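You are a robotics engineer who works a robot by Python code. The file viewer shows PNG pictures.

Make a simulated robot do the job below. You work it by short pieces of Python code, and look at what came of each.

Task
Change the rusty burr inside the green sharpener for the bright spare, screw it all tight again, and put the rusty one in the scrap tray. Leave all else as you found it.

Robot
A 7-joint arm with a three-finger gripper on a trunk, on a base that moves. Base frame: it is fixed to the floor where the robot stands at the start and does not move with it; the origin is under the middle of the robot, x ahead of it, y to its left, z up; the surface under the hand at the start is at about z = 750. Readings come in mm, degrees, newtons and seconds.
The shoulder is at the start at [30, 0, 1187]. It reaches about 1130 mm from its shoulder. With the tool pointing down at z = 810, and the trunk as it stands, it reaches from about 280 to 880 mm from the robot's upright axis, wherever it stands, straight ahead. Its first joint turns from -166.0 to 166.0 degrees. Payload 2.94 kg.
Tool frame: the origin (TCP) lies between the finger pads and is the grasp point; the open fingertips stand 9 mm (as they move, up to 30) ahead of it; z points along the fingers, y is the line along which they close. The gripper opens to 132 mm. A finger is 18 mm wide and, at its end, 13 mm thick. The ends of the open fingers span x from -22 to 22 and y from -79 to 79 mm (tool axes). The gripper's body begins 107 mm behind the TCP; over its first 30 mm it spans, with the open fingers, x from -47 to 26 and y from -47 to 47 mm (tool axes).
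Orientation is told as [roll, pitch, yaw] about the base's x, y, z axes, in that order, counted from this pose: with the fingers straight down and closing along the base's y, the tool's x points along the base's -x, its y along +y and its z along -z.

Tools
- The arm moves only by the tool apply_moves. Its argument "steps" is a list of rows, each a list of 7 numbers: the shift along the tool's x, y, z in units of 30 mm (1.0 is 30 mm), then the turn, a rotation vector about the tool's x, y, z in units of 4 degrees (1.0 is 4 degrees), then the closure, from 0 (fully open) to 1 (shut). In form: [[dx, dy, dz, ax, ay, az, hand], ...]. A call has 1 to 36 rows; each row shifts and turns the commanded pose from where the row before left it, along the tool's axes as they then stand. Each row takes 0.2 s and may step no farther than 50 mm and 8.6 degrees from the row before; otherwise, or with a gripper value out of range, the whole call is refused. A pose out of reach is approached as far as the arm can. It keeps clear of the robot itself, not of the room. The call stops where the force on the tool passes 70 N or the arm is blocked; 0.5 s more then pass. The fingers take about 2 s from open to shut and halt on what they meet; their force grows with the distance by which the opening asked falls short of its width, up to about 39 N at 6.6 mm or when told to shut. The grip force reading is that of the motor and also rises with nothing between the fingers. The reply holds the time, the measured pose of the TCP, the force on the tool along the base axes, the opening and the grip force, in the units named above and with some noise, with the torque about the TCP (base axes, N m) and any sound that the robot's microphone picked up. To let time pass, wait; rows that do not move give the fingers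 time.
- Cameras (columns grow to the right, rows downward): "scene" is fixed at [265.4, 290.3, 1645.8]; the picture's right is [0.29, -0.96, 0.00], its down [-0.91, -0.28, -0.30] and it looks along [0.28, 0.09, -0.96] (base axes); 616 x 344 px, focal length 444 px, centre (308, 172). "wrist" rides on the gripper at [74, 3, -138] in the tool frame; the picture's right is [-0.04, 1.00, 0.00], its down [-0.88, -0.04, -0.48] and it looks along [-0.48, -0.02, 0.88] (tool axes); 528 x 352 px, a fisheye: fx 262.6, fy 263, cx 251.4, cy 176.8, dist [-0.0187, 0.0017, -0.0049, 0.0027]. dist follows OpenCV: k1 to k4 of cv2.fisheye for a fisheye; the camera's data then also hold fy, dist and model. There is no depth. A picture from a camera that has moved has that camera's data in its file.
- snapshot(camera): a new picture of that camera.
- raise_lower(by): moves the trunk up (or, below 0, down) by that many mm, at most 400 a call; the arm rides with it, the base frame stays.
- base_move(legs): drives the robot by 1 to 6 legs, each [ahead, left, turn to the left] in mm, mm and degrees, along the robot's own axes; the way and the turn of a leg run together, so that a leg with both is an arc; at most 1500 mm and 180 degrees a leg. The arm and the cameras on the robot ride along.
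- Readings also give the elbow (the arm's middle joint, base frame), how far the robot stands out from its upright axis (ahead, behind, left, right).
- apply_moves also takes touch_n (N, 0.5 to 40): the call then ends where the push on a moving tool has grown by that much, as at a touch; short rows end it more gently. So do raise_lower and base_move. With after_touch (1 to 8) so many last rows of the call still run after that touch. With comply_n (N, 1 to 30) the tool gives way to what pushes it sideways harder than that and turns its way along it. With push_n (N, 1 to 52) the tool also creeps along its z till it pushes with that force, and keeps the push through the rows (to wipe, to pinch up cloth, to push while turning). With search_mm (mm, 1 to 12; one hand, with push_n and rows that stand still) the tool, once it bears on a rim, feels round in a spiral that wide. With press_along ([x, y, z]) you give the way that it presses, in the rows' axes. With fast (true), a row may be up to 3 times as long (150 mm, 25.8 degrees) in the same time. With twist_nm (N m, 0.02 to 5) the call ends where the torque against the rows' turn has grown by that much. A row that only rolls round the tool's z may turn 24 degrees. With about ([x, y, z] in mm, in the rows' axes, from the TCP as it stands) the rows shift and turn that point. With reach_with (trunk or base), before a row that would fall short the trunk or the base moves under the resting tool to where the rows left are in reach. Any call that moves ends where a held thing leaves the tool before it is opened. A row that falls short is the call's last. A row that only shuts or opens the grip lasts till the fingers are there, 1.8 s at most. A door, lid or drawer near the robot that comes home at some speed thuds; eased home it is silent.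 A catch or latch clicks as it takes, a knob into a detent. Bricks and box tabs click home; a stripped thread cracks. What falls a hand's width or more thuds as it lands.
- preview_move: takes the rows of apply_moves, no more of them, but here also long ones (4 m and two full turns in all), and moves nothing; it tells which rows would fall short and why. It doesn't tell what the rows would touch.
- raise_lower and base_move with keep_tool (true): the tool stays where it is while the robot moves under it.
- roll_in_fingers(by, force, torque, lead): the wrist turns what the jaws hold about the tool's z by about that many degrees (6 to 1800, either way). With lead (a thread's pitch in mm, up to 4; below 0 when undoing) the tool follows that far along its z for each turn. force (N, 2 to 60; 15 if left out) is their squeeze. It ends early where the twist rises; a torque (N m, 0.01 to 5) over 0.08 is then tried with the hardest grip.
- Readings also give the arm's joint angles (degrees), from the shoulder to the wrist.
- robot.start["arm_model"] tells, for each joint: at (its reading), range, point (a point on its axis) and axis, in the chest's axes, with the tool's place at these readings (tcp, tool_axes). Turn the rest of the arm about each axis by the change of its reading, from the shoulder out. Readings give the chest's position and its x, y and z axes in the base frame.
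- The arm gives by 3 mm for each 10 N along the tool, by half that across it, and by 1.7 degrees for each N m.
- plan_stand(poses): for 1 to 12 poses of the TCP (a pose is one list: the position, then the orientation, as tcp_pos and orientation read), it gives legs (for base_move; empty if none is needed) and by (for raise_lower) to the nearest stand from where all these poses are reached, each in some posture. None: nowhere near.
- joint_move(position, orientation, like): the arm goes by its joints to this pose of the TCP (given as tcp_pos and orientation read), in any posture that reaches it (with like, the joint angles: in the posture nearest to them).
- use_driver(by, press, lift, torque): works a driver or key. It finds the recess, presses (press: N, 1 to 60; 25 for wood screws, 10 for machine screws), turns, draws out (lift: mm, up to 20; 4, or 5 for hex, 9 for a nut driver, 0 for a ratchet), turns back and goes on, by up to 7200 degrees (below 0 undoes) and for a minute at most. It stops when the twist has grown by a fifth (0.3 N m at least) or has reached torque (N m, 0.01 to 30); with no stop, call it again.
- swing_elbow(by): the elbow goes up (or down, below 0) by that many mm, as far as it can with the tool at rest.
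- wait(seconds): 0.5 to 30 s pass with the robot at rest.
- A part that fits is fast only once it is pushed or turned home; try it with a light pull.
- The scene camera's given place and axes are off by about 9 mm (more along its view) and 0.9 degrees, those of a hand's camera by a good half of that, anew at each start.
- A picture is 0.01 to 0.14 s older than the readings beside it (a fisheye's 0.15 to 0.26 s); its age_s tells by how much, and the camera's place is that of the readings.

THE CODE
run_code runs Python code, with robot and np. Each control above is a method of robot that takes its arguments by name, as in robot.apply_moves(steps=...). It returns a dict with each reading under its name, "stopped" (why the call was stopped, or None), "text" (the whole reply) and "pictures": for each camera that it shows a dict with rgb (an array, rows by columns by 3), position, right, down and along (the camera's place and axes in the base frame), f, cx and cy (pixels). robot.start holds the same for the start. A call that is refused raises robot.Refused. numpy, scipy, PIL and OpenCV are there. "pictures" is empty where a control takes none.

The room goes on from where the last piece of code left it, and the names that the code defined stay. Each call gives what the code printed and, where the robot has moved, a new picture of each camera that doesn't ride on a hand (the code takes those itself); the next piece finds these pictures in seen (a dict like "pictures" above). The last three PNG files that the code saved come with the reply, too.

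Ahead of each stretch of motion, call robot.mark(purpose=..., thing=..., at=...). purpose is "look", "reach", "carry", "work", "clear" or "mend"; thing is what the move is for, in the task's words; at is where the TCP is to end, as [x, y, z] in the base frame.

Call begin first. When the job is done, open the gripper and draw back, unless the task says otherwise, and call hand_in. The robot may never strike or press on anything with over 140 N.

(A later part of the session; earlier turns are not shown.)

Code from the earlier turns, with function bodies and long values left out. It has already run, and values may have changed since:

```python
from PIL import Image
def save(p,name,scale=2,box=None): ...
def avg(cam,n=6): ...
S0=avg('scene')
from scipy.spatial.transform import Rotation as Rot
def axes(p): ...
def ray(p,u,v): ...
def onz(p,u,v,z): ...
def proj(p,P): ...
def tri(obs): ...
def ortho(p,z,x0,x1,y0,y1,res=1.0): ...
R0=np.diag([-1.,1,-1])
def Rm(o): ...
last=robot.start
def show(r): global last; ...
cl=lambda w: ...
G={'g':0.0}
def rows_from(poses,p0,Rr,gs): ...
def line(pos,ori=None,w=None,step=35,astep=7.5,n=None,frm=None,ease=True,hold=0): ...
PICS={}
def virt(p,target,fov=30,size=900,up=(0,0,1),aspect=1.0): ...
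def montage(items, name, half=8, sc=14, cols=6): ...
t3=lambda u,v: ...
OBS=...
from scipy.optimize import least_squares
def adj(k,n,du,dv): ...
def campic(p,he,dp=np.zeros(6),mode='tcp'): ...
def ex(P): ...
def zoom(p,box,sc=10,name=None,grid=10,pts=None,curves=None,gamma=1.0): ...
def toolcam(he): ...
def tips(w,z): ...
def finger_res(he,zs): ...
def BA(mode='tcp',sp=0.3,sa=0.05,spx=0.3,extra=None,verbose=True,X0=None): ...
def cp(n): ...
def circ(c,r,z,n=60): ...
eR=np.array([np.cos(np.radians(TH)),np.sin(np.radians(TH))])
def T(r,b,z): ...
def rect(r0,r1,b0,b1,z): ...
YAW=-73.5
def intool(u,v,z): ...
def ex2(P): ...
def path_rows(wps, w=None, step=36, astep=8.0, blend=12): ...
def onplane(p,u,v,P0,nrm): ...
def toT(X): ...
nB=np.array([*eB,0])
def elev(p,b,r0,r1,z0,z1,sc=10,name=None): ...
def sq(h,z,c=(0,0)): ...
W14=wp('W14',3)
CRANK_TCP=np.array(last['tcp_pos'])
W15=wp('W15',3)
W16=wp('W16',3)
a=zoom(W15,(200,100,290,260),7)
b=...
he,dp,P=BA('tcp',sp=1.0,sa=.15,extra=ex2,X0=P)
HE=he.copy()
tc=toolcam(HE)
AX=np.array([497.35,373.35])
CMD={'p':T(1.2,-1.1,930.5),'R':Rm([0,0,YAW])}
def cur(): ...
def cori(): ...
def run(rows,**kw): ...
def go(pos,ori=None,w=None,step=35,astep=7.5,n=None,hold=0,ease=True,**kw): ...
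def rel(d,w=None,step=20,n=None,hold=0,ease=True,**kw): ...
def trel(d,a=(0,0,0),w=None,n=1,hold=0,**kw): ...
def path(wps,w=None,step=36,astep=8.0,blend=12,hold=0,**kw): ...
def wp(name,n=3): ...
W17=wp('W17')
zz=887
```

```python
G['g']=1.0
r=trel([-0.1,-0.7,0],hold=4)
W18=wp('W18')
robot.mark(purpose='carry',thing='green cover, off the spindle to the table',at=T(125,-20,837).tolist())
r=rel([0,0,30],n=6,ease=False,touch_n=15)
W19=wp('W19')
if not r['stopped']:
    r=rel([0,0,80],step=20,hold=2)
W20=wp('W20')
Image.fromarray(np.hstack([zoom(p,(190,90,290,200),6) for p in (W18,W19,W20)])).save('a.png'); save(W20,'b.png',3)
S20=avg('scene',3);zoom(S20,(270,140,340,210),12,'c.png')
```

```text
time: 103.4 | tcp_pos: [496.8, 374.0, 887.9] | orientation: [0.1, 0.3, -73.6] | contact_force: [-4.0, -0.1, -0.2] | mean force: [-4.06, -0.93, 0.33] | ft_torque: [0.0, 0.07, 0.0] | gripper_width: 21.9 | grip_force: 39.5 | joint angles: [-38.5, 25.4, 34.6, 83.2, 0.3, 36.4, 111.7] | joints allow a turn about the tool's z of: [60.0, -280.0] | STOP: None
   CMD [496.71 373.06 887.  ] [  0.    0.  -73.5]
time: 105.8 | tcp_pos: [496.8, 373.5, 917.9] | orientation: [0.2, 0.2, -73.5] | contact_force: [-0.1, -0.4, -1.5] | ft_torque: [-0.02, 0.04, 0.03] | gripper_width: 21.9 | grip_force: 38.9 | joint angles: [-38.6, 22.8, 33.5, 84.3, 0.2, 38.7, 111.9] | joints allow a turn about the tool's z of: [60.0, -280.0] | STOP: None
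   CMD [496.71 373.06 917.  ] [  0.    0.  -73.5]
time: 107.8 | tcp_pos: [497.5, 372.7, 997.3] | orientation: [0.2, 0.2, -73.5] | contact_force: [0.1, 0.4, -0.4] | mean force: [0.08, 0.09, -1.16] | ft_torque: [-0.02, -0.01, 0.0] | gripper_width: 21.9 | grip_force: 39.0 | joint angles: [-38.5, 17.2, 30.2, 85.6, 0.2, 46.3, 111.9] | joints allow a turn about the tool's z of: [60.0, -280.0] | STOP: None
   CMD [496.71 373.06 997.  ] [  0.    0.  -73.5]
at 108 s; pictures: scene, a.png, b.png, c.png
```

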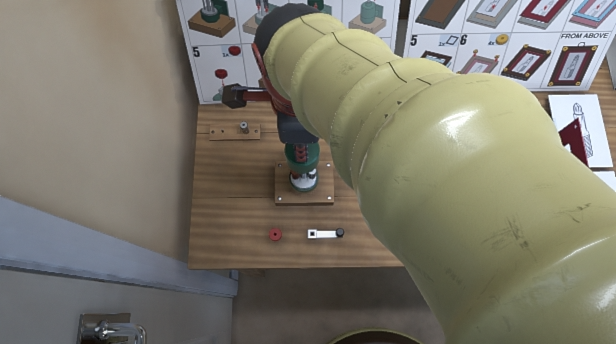

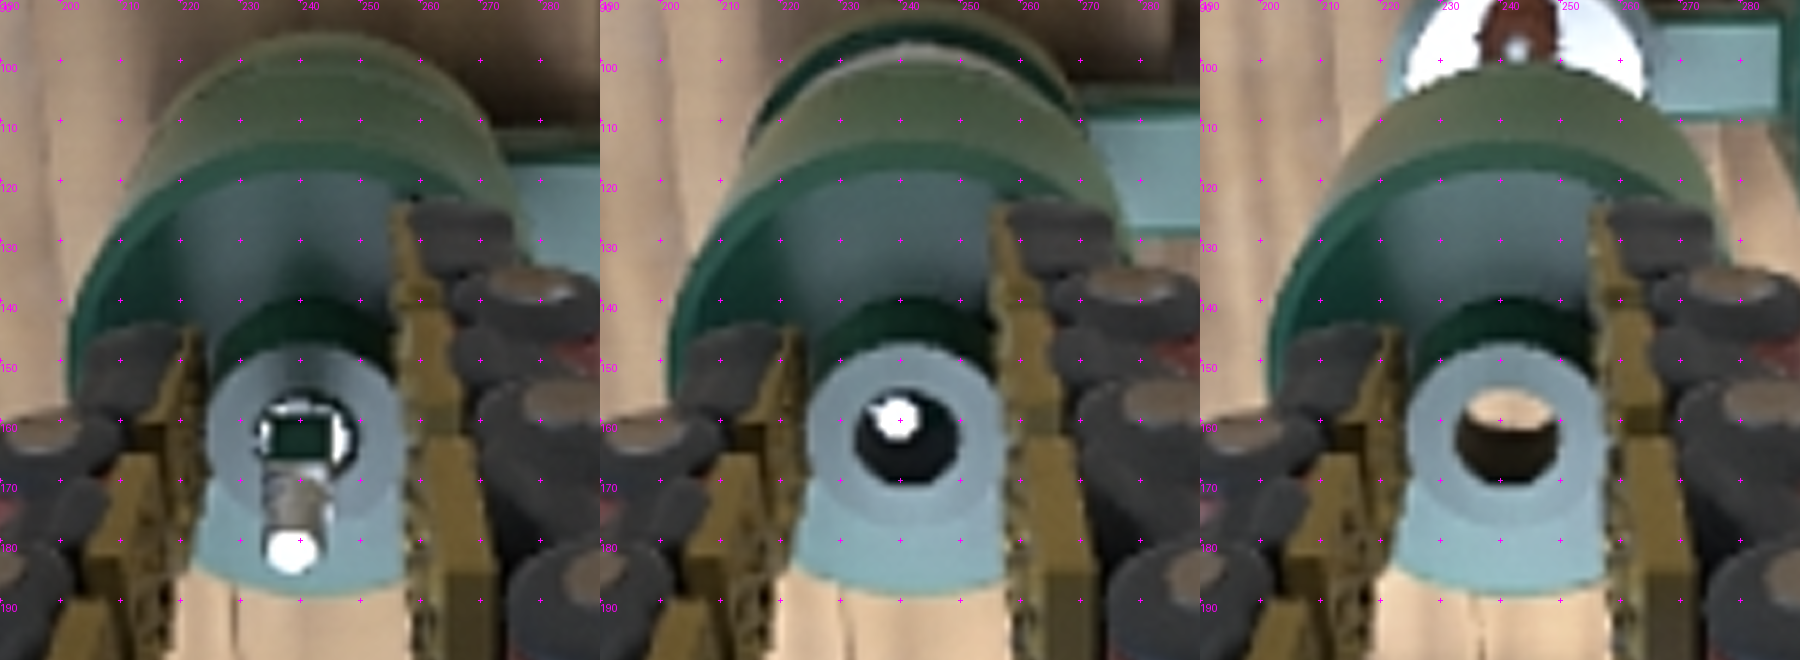

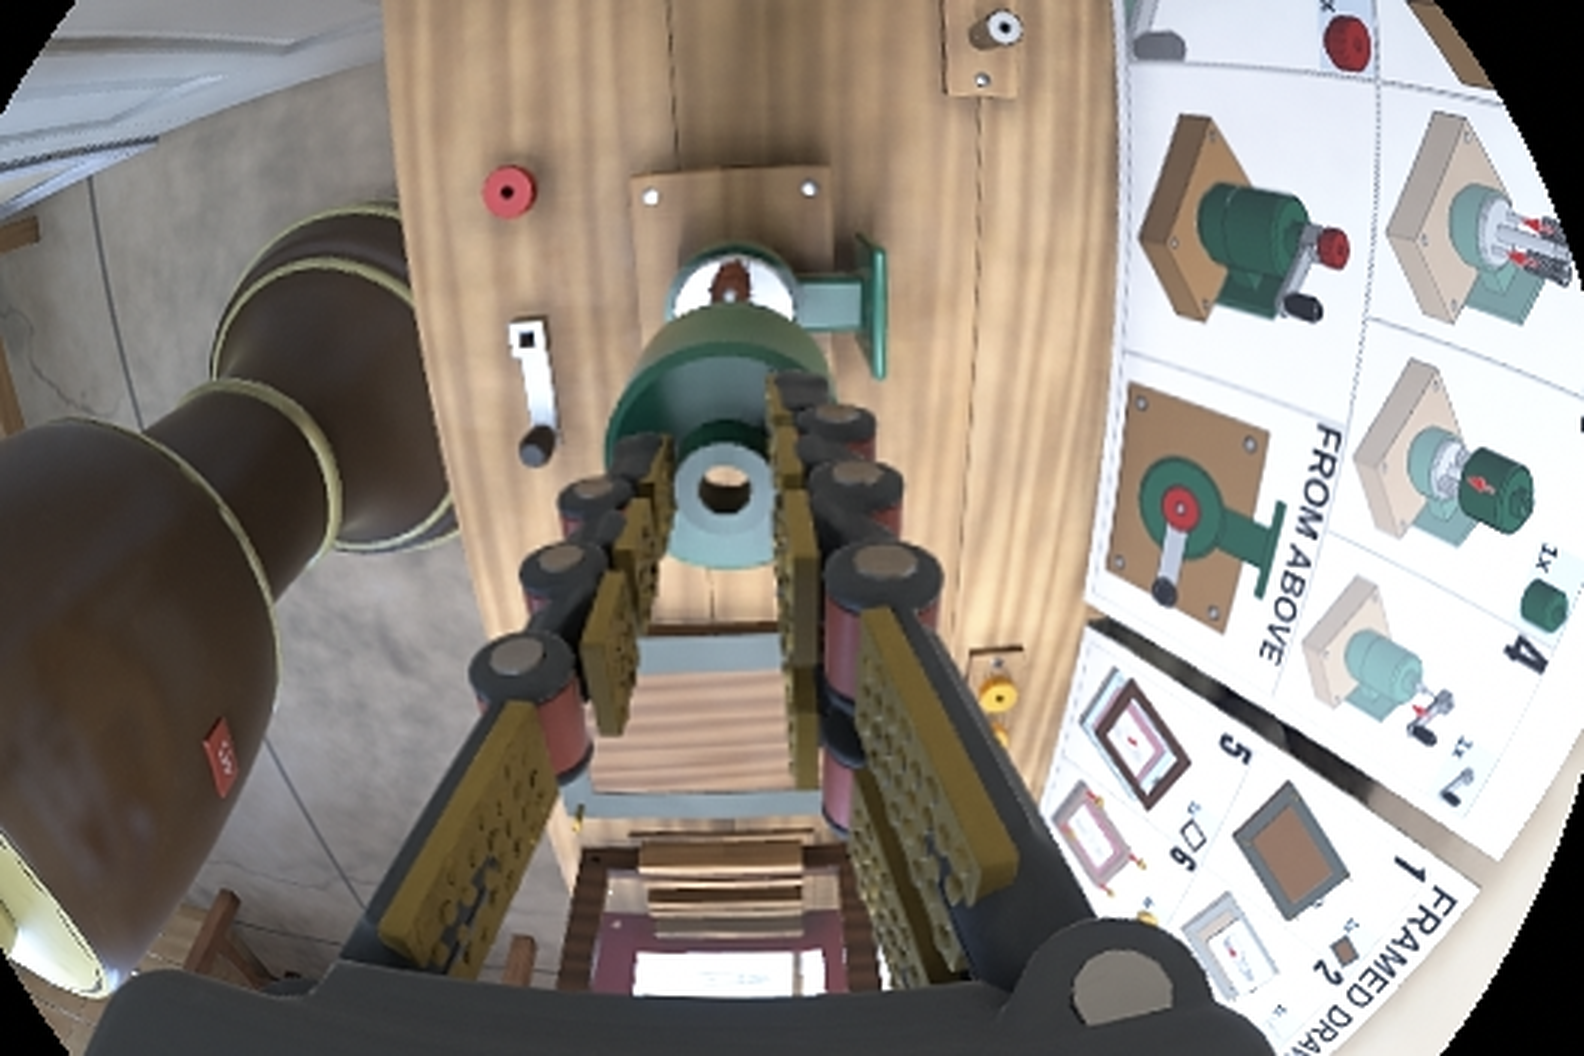

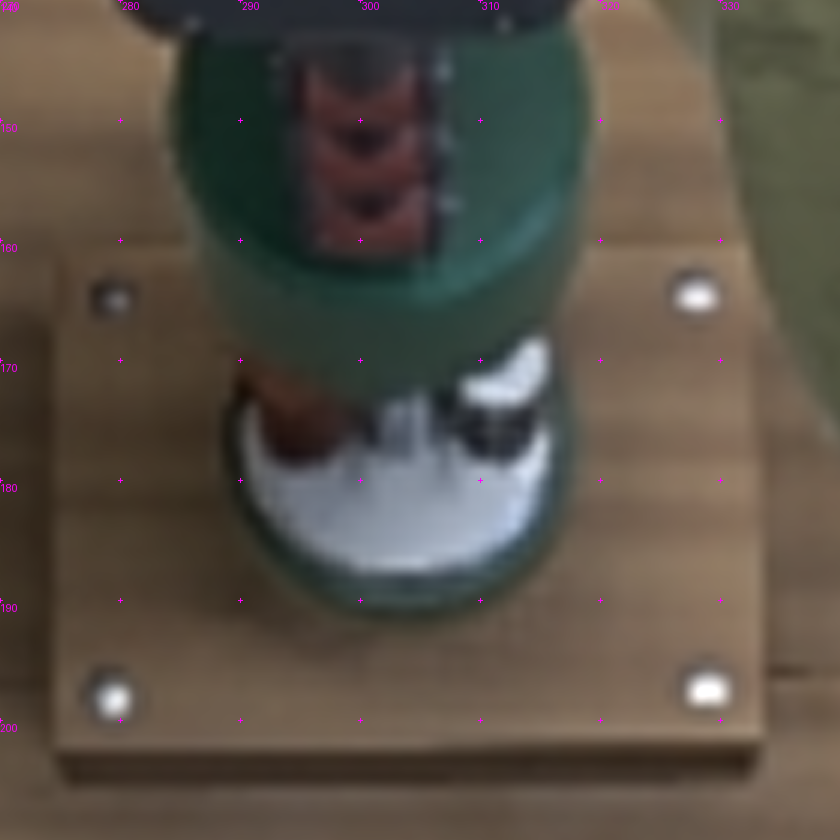

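```python
q=onplane(tc,243,100.4,[28,0,0],np.array([1.,0,0])); print(q, toT(onplane(S20,302,173.3,T(0,-28,0),nB)), toT(onplane(S20,303,191.5,T(0,-28,0),nB)))
hb=q[2]
if 997-hb>899:
    r=path([(T(80,-10,999),[0,0,YAW]),(T(130,-20,960),[0,0,YAW]),(T(130,-20,750+hb+12),[0,0,YAW])],blend=18,hold=1)
    W21=wp('W21'); save(W21,'a.png',3)
```

```text
[28.    1.69 75.56] [  1.71 -28.   933.6 ] [  2.1  -28.   813.27]
time: 110.2 | tcp_pos: [514.9, 244.9, 840.1] | orientation: [0.1, 0.3, -73.5] | contact_force: [-0.1, 0.3, -0.9] | ft_torque: [-0.01, -0.04, -0.02] | gripper_width: 21.9 | grip_force: 38.7 | joint angles: [-26.7, 23.2, 39.8, 89.0, 0.4, 27.6, 99.9] | joints allow a turn about the tool's z of: [70.0, -270.0] | STOP: None
   CMD [514.88 242.99 837.56] [  0.    0.  -73.5]
at 110 s; pictures: scene, a.png
```

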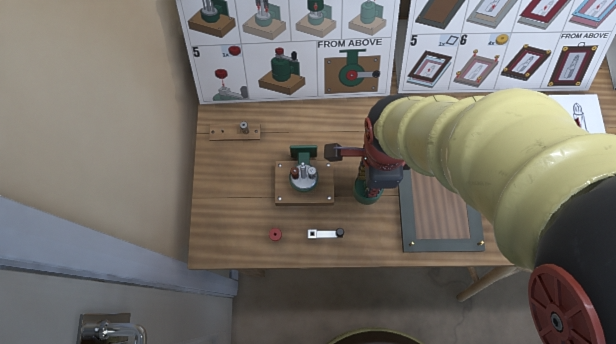

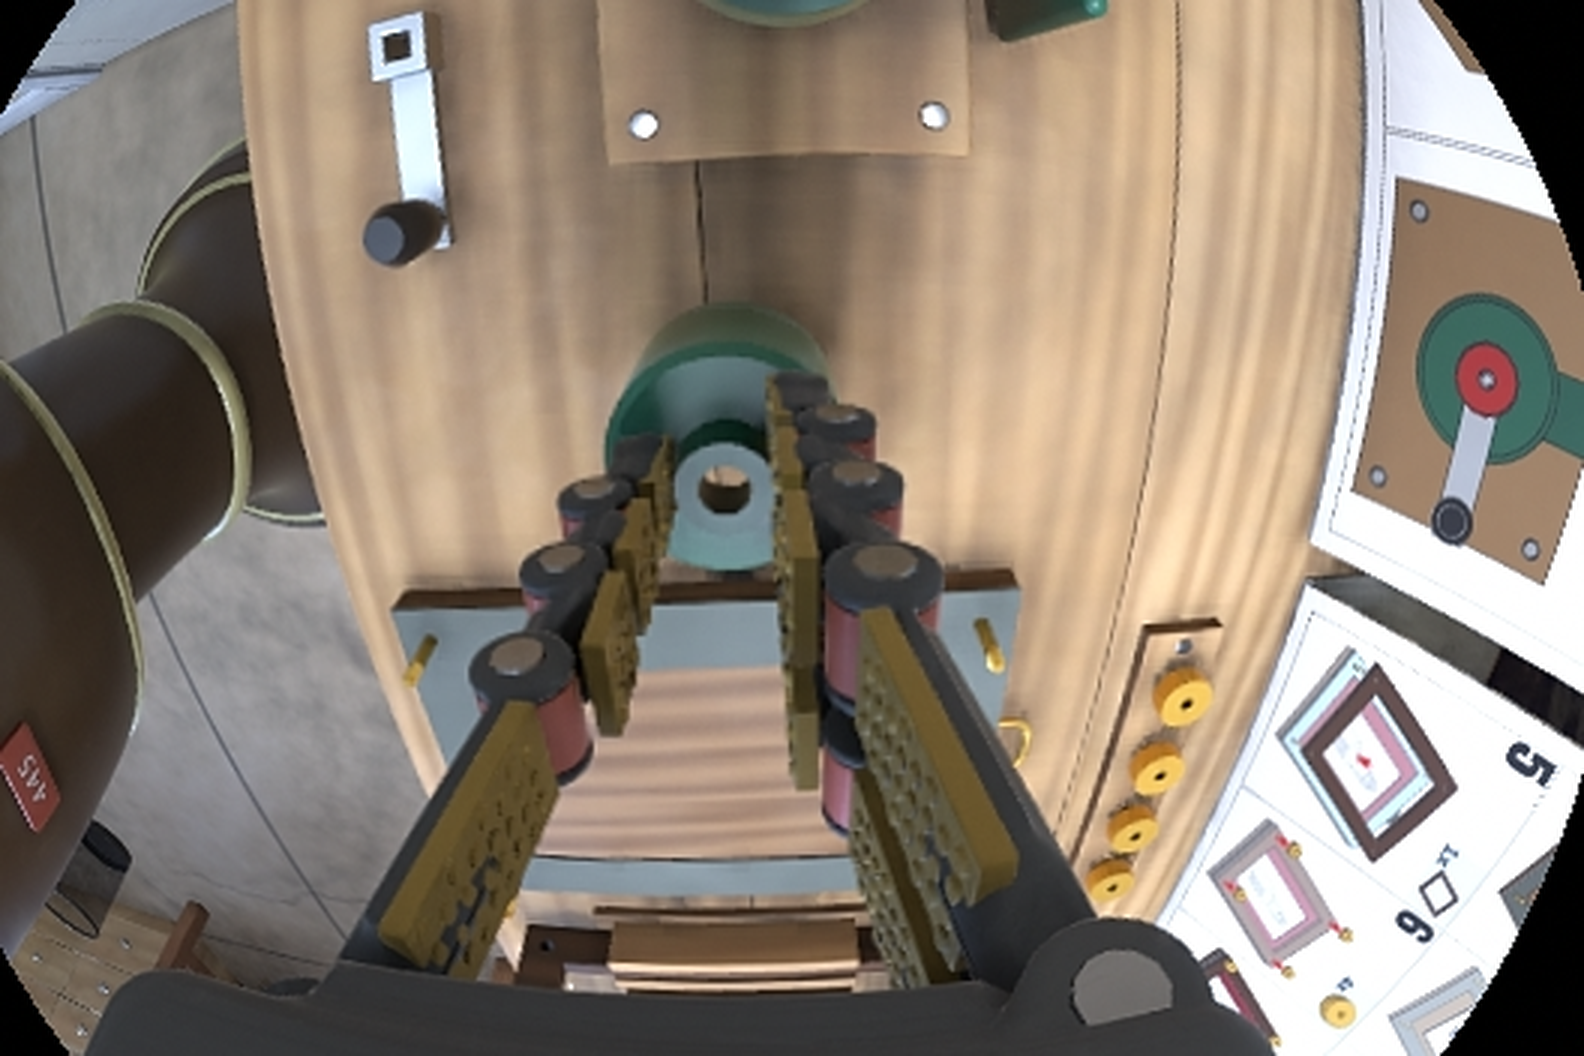

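```python
S21=avg('scene',5);zoom(S21,(270,140,340,210),12,'c.png')
r=rel([0,0,-20],n=10,ease=False,touch_n=3)
COVER_TCP=CMD['p'].copy()
if r['stopped']:
    robot.mark(purpose='clear',thing='green cover',at=[*COVER_TCP[:2],880])
    r=trel([0,0,0],w=34); W22=wp('W22')
    robot.mark(purpose='reach',thing='rusty burr',at=T(-16,0,850).tolist())
    r=path([([*COVER_TCP[:2],890],[0,0,YAW]),(T(75,-12,945),[0,0,YAW]),(T(-16,0,940),[0,0,YAW])],blend=18,hold=2)
    W23=wp('W23'); save(W23,'b.png',3); zoom(W23,(200,70,290,160),11,'a.png')
```

```text
time: 112.4 | tcp_pos: [515.5, 242.4, 825.9] | orientation: [0.1, 0.3, -73.5] | contact_force: [0.1, 0.6, 0.1] | ft_torque: [0.0, -0.01, 0.02] | gripper_width: 21.9 | grip_force: 38.5 | joint angles: [-26.5, 24.7, 40.2, 88.1, 0.4, 26.6, 99.6] | joints allow a turn about the tool's z of: [70.0, -270.0] | stopped in row 8: the force on the tool changed by as much as was asked; the commanded pose now lies on the row's line, as far along as the tool got | STOP: stopped in row 8: the force on the tool changed by as much as was asked; the commanded pose now lies on the row's line, as far along as the tool got
   CMD [514.88 242.99 825.9 ] [  0.    0.  -73.5]
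time: 113.1 | tcp_pos: [515.7, 244.3, 827.3] | orientation: [0.0, 0.2, -73.5] | contact_force: [-0.4, 0.4, 0.6] | mean force: [-0.33, 0.21, -0.02] | ft_torque: [-0.02, 0.01, 0.03] | gripper_width: 34.1 | grip_force: 0.0 | joint angles: [-26.6, 24.7, 40.2, 88.1, 0.3, 26.7, 99.8] | joints allow a turn about the tool's z of: [70.0, -270.0] | STOP: None
   CMD [514.88 242.99 825.9 ] [  0.    0.  -73.5]
time: 115.4 | tcp_pos: [492.4, 389.7, 939.3] | orientation: [0.0, 0.2, -73.5] | contact_force: [-0.4, -0.3, -0.2] | mean force: [-0.05, 0.16, 0.23] | ft_torque: [-0.01, -0.02, 0.0] | gripper_width: 34.1 | grip_force: 0.1 | joint angles: [-40.0, 22.2, 32.3, 83.4, 0.2, 41.7, 113.3] | joints allow a turn about the tool's z of: [50.0, -280.0] | STOP: None
   CMD [492.83 388.7  940.  ] [  0.    0.  -73.5]
at 115 s; pictures: scene, c.png, b.png, a.png
```

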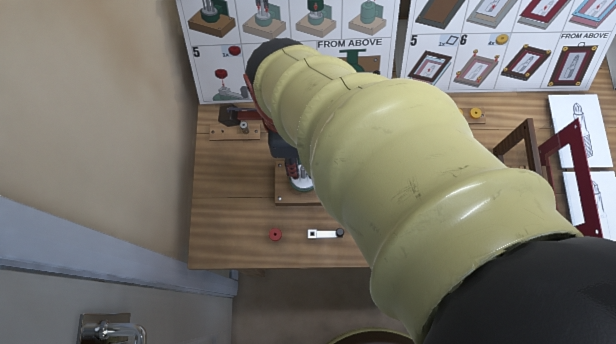

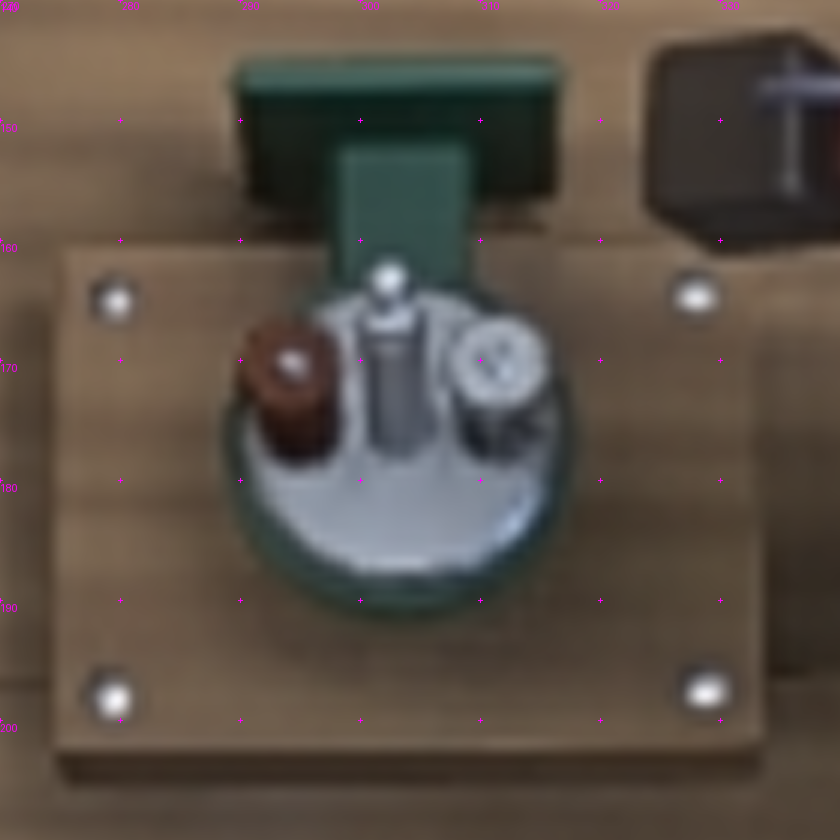

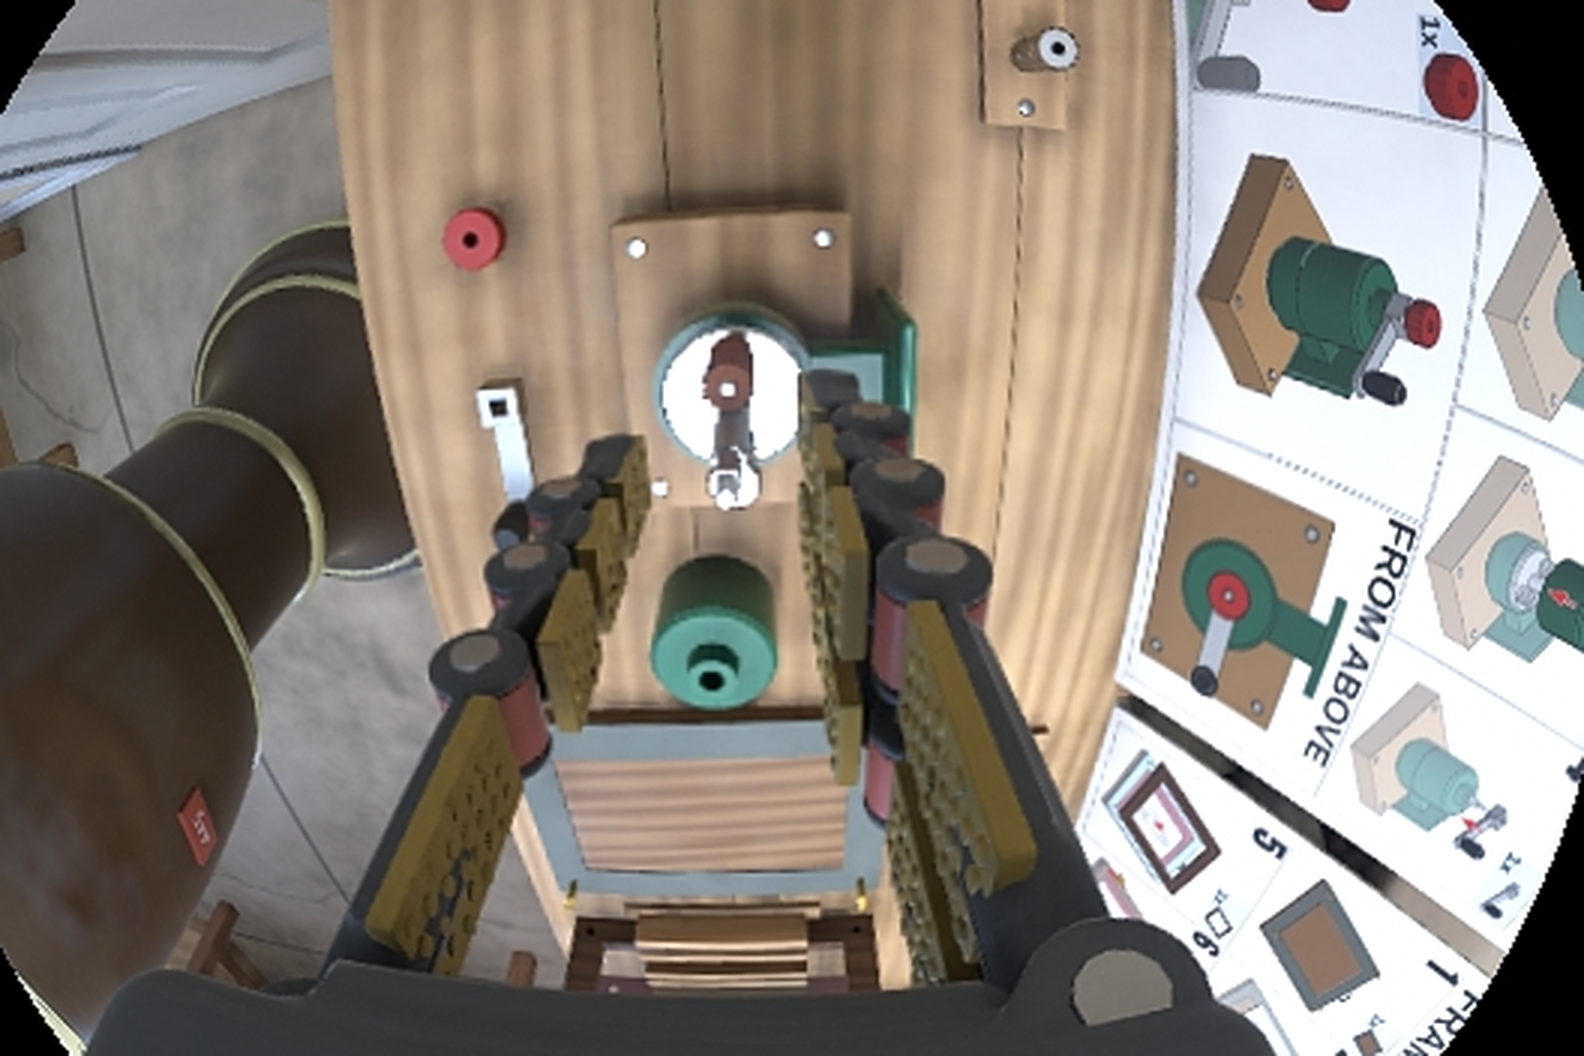

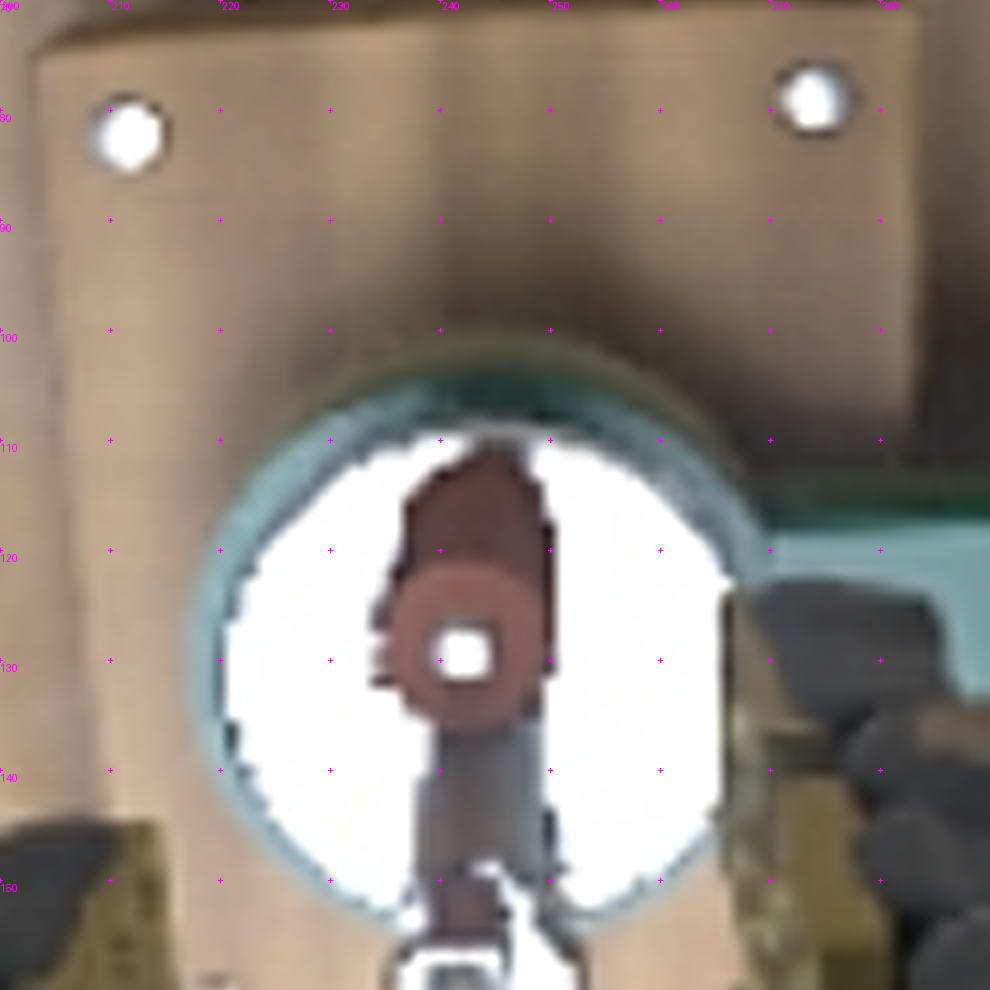

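```python
for k,uv in {'FL':(211.7,82.3),'BL':(274,79),'FR':t3(659,488),'nutT':t3(470,239.5),'PR':t3(1026,108),'spare':t3(1058,48.5)}.items(): OBS[k]['W23']=uv
for k,uv in {'FL':t3(651,197),'BL':t3(809,189),'nutT':t3(507,192),'PR':t3(982,80),'spare':t3(1005,26.5),'y1':t3(999,697)}.items(): OBS[k]['W20']=uv
for k,uv in {'FR':t3(644,125),'BR':t3(934,116),'y1':t3(1186,703),'y2':t3(1160,775),'y3':t3(1134,835),'y4':t3(1111,886),'fc1':t3(392,611),'fc2':t3(1020,588)}.items(): OBS[k]['W21']=uv
OBS['pin']={'W20':(242.7,98.4),'W23':(242.1,129.3)}
P['pin']=T(-16,0,851)
def ex3(P):
    c=np.mean([P[k] for k in('FL','FR','BL','BR')],0)
    return ex2(P)+list((P['nut']-c)[:2]/0.3)+[((P['pin']-c)[:2]@eR+16)/0.4]
he,dp,P=BA('tcp',sp=1.0,sa=.15,extra=ex3,X0=P); HE=he.copy(); tc=toolcam(HE)
print(toT(P['pin']),toT(P['nut']),toT(P['spare']))
for n in('W20','W21','W23'): print(n,toT(PICS[n]['tcp']+dp[n][:3]),toT(PICS[n]['cmd'][0]))
def totool(n,X):
    p=PICS[n];d=dp.get(n,np.zeros(6));R=Rot.from_rotvec(np.radians(d[3:])).as_matrix()@Rm(p['ori']);return R.T@(X-p['tcp']-d[:3])
print(totool('W23',P['pin']))
so={'FL':(279.4,198.2),'FR':(328.8,197.7),'BL':(279.7,165),'BR':(327.9,164.7),'spare':(195+437/9-.5,105+179/9-.5),'PL':(195+160/9-.5,105+241/9-.5),'PR':(195+551/9-.5,105+236/9-.5),'nut':(195+970/9-.5,105+522/9-.5)}
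def scam(x,p=S21):
    q=dict(p);q['position']=S0['position']+x[:3];q['right'],q['down'],q['along']=axes(S0)@Rot.from_rotvec(np.radians(x[3:])).as_matrix().T;return q
s=least_squares(lambda x:np.r_[np.concatenate([(proj(scam(x),P[k])-so[k])/.3 for k in so]),x[:3]/9,x[3:]/.9],np.zeros(6));SX=s.x;print(SX,s.fun)
SC=scam(SX);print(toT(onz(SC,294.3,170.2,851)),toT(onz(SC,311.5,170,851)),toT(onz(SC,302.4,163.2,891)))
print('bracket',toT(tri([(SC,298,152),(cp('W20'),287,94.5)])[0]),'plate',toT(tri([(SC,290,146.3),(cp('W23'),*t3(909,324))])[0]))
```

```text
tcp cost 53.4 he [-2.25  7.84  6.2   0.21 -0.21 -0.02] sd [0.32 0.31 0.63 0.07 0.09 0.12] tips [28.53 27.03  8.93]
  W0 [ 0.34  0.43 -0.68 -0.02 -0.04 -0.06]
  W1 [-0.1  -0.85 -0.11 -0.03  0.02 -0.05]
  W10 [-0.45 -1.87  0.01 -0.04 -0.1  -0.03]
  W14 [0.1  0.42 0.31 0.09 0.14 0.06]
  W2 [ 1.07 -1.14  1.34 -0.06  0.01  0.5 ]
  W20 [ 0.4   1.15  1.21  0.05 -0.11 -0.11]
  W21 [-0.16  0.79 -0.14 -0.04 -0.21 -0.1 ]
  W23 [ 1.1  -0.62 -0.17 -0.09 -0.06 -0.01]
  W3 [ 0.47  0.6  -1.12  0.02  0.04 -0.02]
  W4 [-0.58  0.72 -0.35 -0.    0.09 -0.02]
  W5 [-0.94  1.06  0.52 -0.09  0.05  0.01]
  W6 [-0.02 -0.13 -0.33  0.26 -0.04 -0.24]
  W7 [-1.44  0.07 -0.19 -0.03  0.06  0.26]
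  W8 [ 0.1  -1.1  -0.09 -0.03 -0.01  0.  ]
  FL [449.5  410.98 777.32] [0.37 0.38 1.  ]
  FR [477.78 315.4  777.15] [0.36 0.39 1.  ]
  BL [516.34 431.   777.37] [0.42 0.41 1.  ]
  BR [544.54 335.39 777.32] [0.44 0.42 1.  ]
  PL [555.8  595.9  755.18] [0.82 1.07 1.39]
  PR [582.55 506.2  755.21] [0.69 0.67 1.4 ]
  spare [576.68 527.5  790.92] [0.72 0.75 1.5 ]
  nut [497.21 373.27 897.4 ] [0.35 0.39 1.04]
  knob [512.59 321.72 903.24] [0.35 0.4  0.83]
  y1 [711.53 177.12 769.06] [1.51 1.19 1.8 ]
  y2 [723.05 138.78 769.08] [1.66 1.39 1.82]
  y3 [733.84 100.86 769.05] [1.74 1.59 1.82]
  y4 [745.09  62.66 769.07] [1.84 1.81 1.82]
  fc1 [416.42 146.01 762.2 ] [0.63 0.92 1.29]
  fc2 [621.72 206.85 762.33] [0.84 0.85 1.39]
  nut5 [497.21 373.27 900.98] [0.37 0.44 1.35]
  nutT [379.83 399.67 763.81] [0.45 0.43 1.23]
  pin [492.7  388.65 851.88] [0.42 0.52 1.93]
[-15.99  -0.13 851.88] [  0.04  -0.16 897.4 ] [-125.46  119.64  790.92]
W20 [ -0.32   0.67 998.51] [  0.1  -0.7 997. ]
W21 [127.37 -19.38 839.96] [130.   -20.   837.56]
W23 [-16.17   0.75 939.13] [-16.   0. 940.]
[-0.33 -0.94 87.25]
[ 1.71 -1.41 -2.9   0.49  0.41 -0.94] [-1.11 -0.2   0.15  0.01 -1.12 -0.08  0.44 -0.51  0.11 -0.44  0.46  0.43
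  0.31  0.48  0.72  0.3   0.19 -0.16 -0.32  0.54  0.46 -1.05]
[-16.29   0.25 851.  ] [ 15.83   0.36 851.  ] [ -0.27   0.8  891.  ]
bracket [-10.43  53.19 804.6 ] plate [-26.35  58.99 819.98]
at 115 s; pictures: none, as the robot has not moved
```

```python
YB=-65.5
r=path([(T(-16,-0.9,915),[0,0,YB]),(T(-16,-0.9,861),[0,0,YB])],w=30,step=20,blend=5,hold=2)
W24=wp('W24');zz=861
sp_t=16*np.array([-np.cos(np.radians(8)),-np.sin(np.radians(8))])
zoom(W24,(190,100,290,250),7,'a.png',curves=[proj(tc,circ([0,.6],7.5,zz-851.5)),proj(tc,circ([0,.6],2,zz-851.5)),proj(tc,circ([0,.6],7.5,zz-815.5)),proj(tc,circ(sp_t+[0,.6],2.5,zz-891.5))])
```

```text
time: 116.8 | tcp_pos: [493.8, 390.9, 862.3] | orientation: [0.4, 0.3, -65.5] | contact_force: [0.2, -0.9, 0.0] | mean force: [-0.16, 0.3, -0.51] | ft_torque: [-0.02, 0.03, 0.01] | gripper_width: 30.1 | grip_force: 0.1 | joint angles: [-39.9, 28.4, 35.1, 81.0, 0.7, 34.8, 104.8] | joints allow a turn about the tool's z of: [60.0, -270.0] | STOP: None
   CMD [491.97 388.44 861.  ] [  0.    0.  -65.5]
at 117 s; pictures: scene, a.png
```

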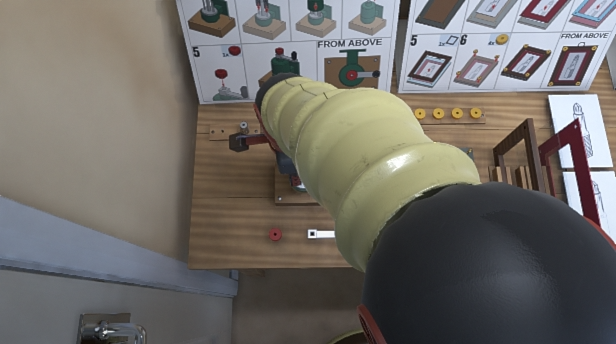

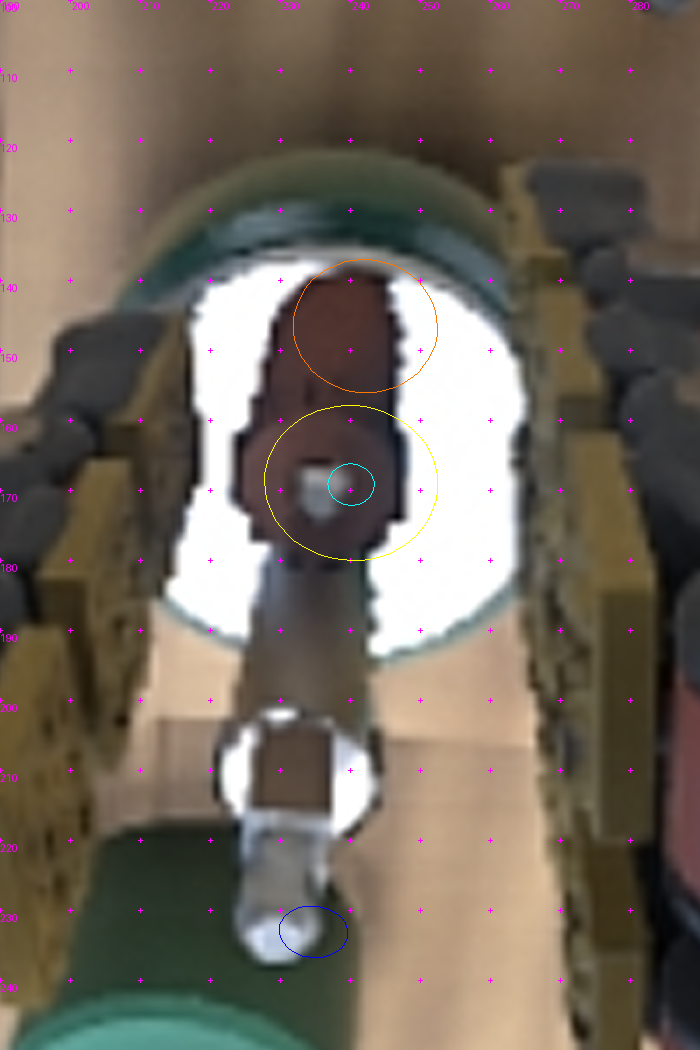

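```python
r=trel([-0.4,-2.2,0],w=22,hold=1)
W25=wp('W25')
zoom(W25,(190,100,290,250),7,'a.png',curves=[proj(tc,circ([0,.6],7.5,zz-851.5)),proj(tc,circ([0,.6],2,zz-851.5)),proj(tc,circ([0,.6],7.5,zz-815.5)),proj(tc,circ(sp_t+[0,.6],2.5,zz-891.5))])
```

```text
time: 117.6 | tcp_pos: [491.7, 390.3, 861.1] | orientation: [0.3, 0.3, -65.5] | contact_force: [-0.4, -0.4, -0.3] | ft_torque: [-0.02, 0.0, 0.03] | gripper_width: 21.9 | grip_force: 0.6 | joint angles: [-39.9, 28.2, 35.3, 81.4, 0.7, 34.6, 104.9] | joints allow a turn about the tool's z of: [60.0, -270.0] | STOP: None
   CMD [490.13 387.17 861.  ] [  0.    0.  -65.5]
at 118 s; pictures: scene, a.png
```

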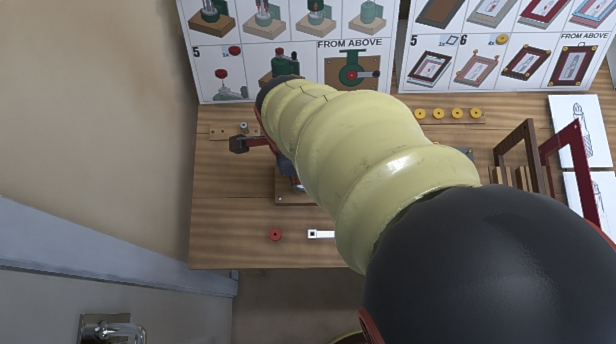

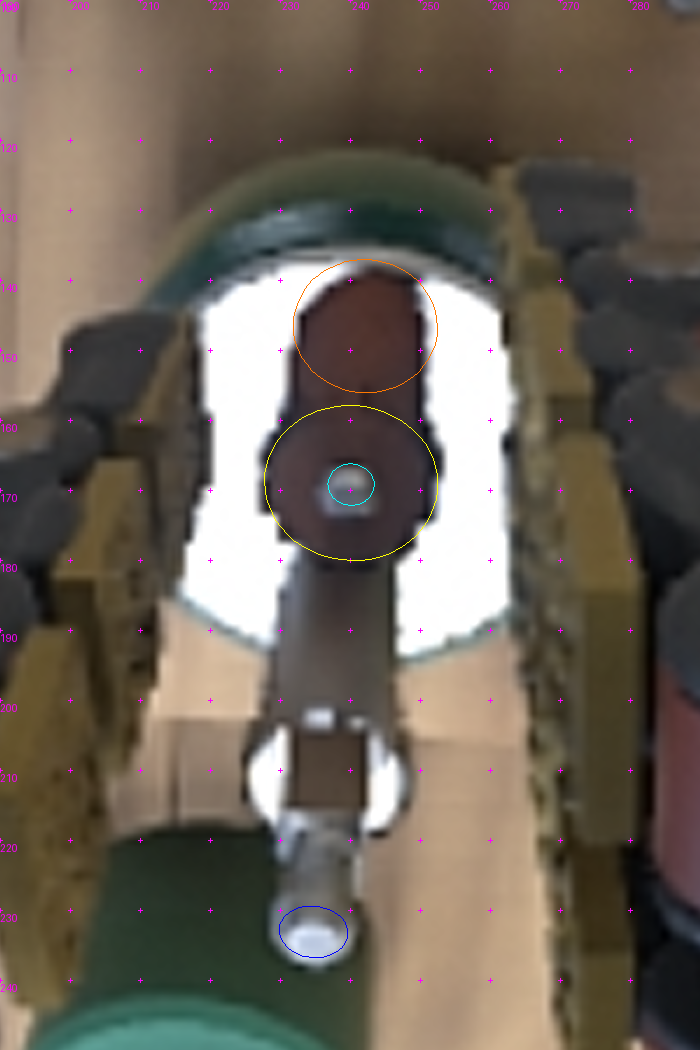

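```python
G['g']=1.0
r=trel([0,0,0],hold=2)
W26=wp('W26'); BURR_CMD=CMD['p'].copy()
robot.mark(purpose='carry',thing='rusty burr, off its pin',at=[*CMD['p'][:2],960])
r=rel([0,0,42],n=9,ease=False,touch_n=15)
W27=wp('W27')
if not r['stopped']: r=rel([0,0,55],step=20,hold=1)
W28=wp('W28')
Image.fromarray(np.hstack([zoom(p,(200,90,280,240),7) for p in (W26,W27,W28)])).save('a.png')
```

```text
time: 119.0 | tcp_pos: [492.3, 388.1, 862.2] | orientation: [0.0, 0.4, -65.6] | contact_force: [-1.1, 1.2, 0.8] | mean force: [-0.53, 0.09, 0.12] | ft_torque: [0.03, 0.02, 0.02] | gripper_width: 14.4 | grip_force: 38.6 | joint angles: [-39.9, 28.2, 35.2, 81.3, 0.8, 34.8, 104.8] | joints allow a turn about the tool's z of: [60.0, -270.0] | STOP: None
   CMD [490.13 387.17 861.  ] [  0.    0.  -65.5]
time: 121.2 | tcp_pos: [491.9, 387.5, 903.8] | orientation: [0.1, 0.4, -65.7] | contact_force: [-0.1, 0.6, -0.3] | ft_torque: [0.0, 0.01, -0.01] | gripper_width: 14.4 | grip_force: 39.0 | joint angles: [-39.8, 24.4, 33.9, 83.1, 0.6, 38.1, 104.8] | joints allow a turn about the tool's z of: [60.0, -270.0] | STOP: None
   CMD [490.13 387.17 903.  ] [  0.    0.  -65.5]
time: 122.4 | tcp_pos: [491.7, 387.8, 958.7] | orientation: [0.1, 0.4, -65.6] | contact_force: [0.8, 0.3, 0.5] | ft_torque: [0.0, -0.02, -0.02] | gripper_width: 14.4 | grip_force: 39.2 | joint angles: [-39.9, 20.5, 31.7, 84.1, 0.6, 43.1, 105.0] | joints allow a turn about the tool's z of: [60.0, -270.0] | STOP: None
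   CMD [490.13 387.17 958.  ] [  0.    0.  -65.5]
at 122 s; pictures: scene, a.png
```

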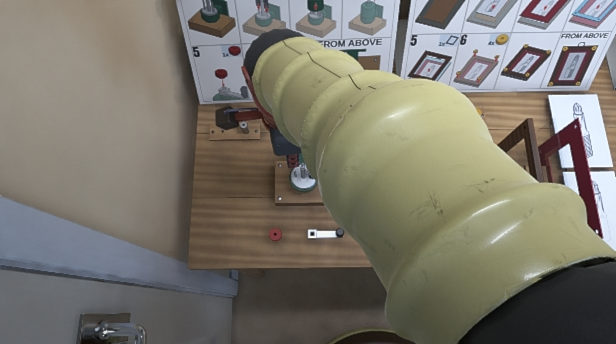

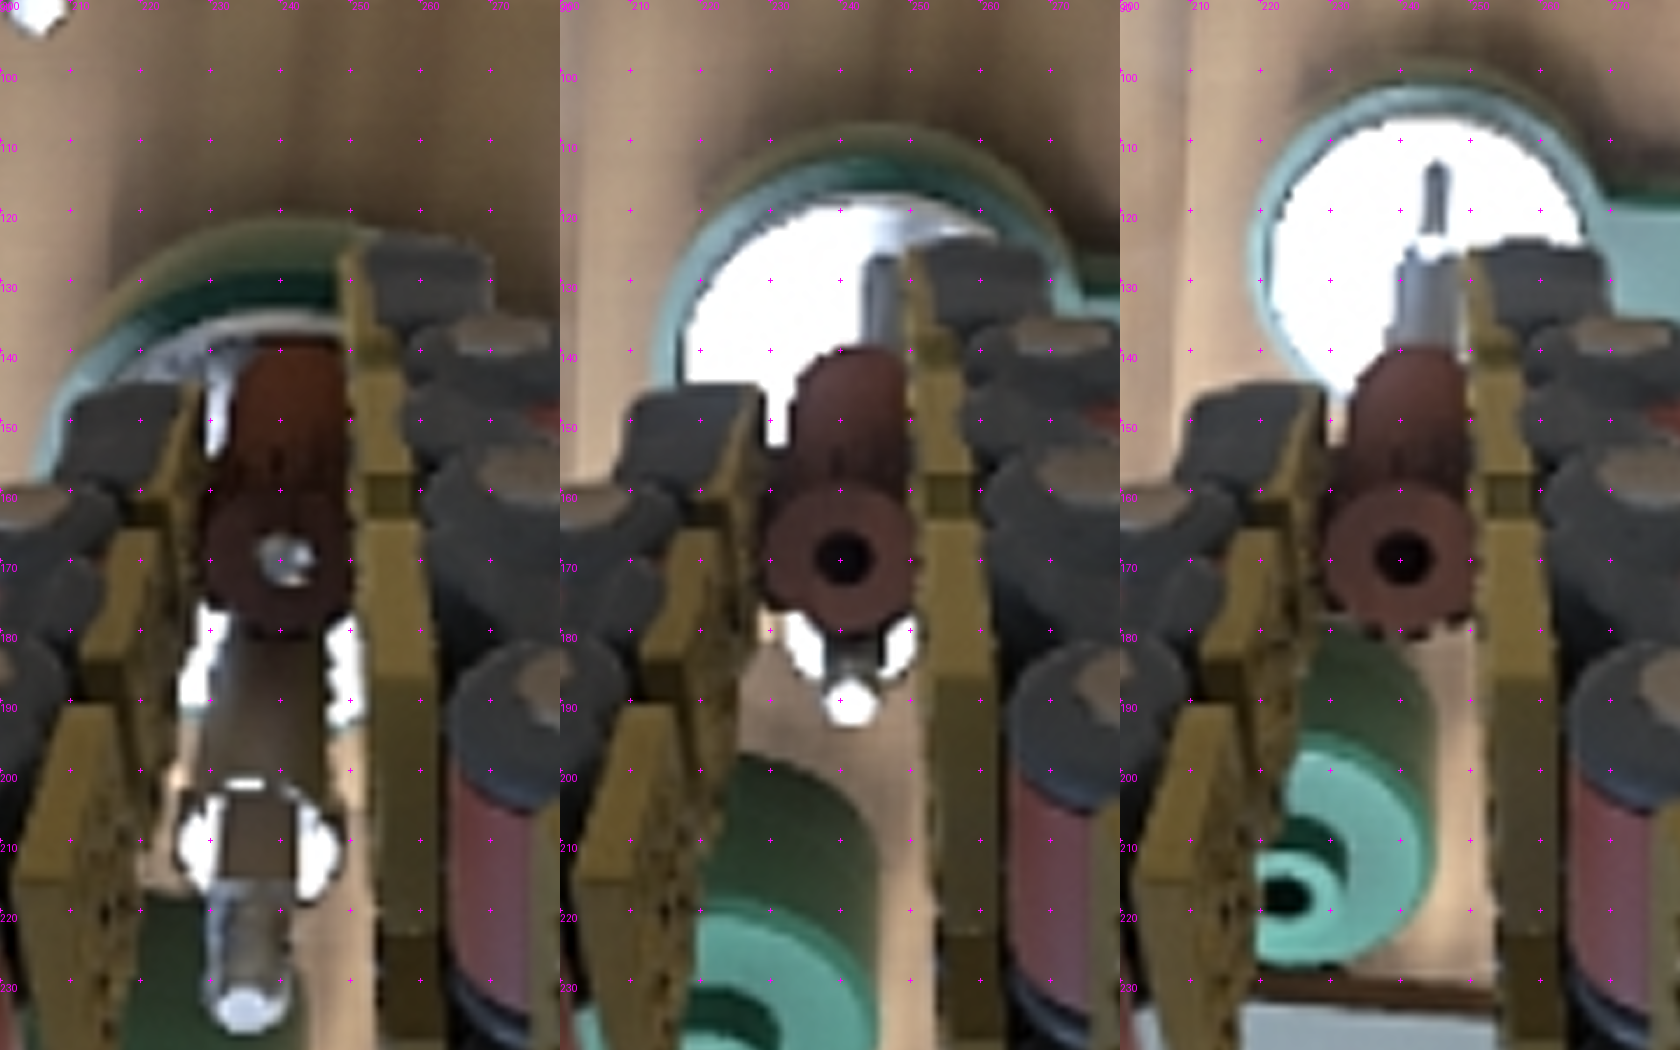

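```python
YS=16.5
robot.mark(purpose='carry',thing='rusty burr, to the table until the sharpener is shut',at=T(-115,25,795).tolist())
r=path([(T(-95,20,950),[0,0,-25]),(T(-115,25,880),[0,0,5]),(T(-115,25,806),[0,0,YS])],blend=18)
r=rel([0,0,-18],n=9,ease=False,touch_n=3)
W29=wp('W29'); save(W29,'a.png',3)
```

```text
time: 125.3 | tcp_pos: [491.6, 493.0, 808.5] | orientation: [0.5, -0.1, 16.5] | contact_force: [0.4, -1.0, -0.2] | ft_torque: [0.02, 0.0, 0.01] | gripper_width: 14.4 | grip_force: 39.2 | joint angles: [-46.7, 42.0, 31.3, 68.1, 0.7, 38.0, 29.5] | joints allow a turn about the tool's z of: [140.0, -200.0] | STOP: None
   CMD [488.85 490.73 806.  ] [ 0.   0.  16.5]
time: 127.5 | tcp_pos: [490.6, 491.5, 795.9] | orientation: [0.4, 0.0, 16.5] | contact_force: [0.0, -1.0, 0.2] | ft_torque: [-0.02, 0.02, -0.01] | gripper_width: 14.4 | grip_force: 38.5 | joint angles: [-46.7, 43.2, 31.5, 67.4, 0.6, 37.3, 29.7] | joints allow a turn about the tool's z of: [140.0, -200.0] | stopped in row 9: the force on the tool changed by as much as was asked; the commanded pose now lies on the row's line, as far along as the tool got | STOP: stopped in row 9: the force on the tool changed by as much as was asked; the commanded pose now lies on the row's line, as far along as the tool got
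   CMD [488.85 490.73 795.9 ] [ 0.   0.  16.5]
at 127 s; pictures: scene, a.png
```

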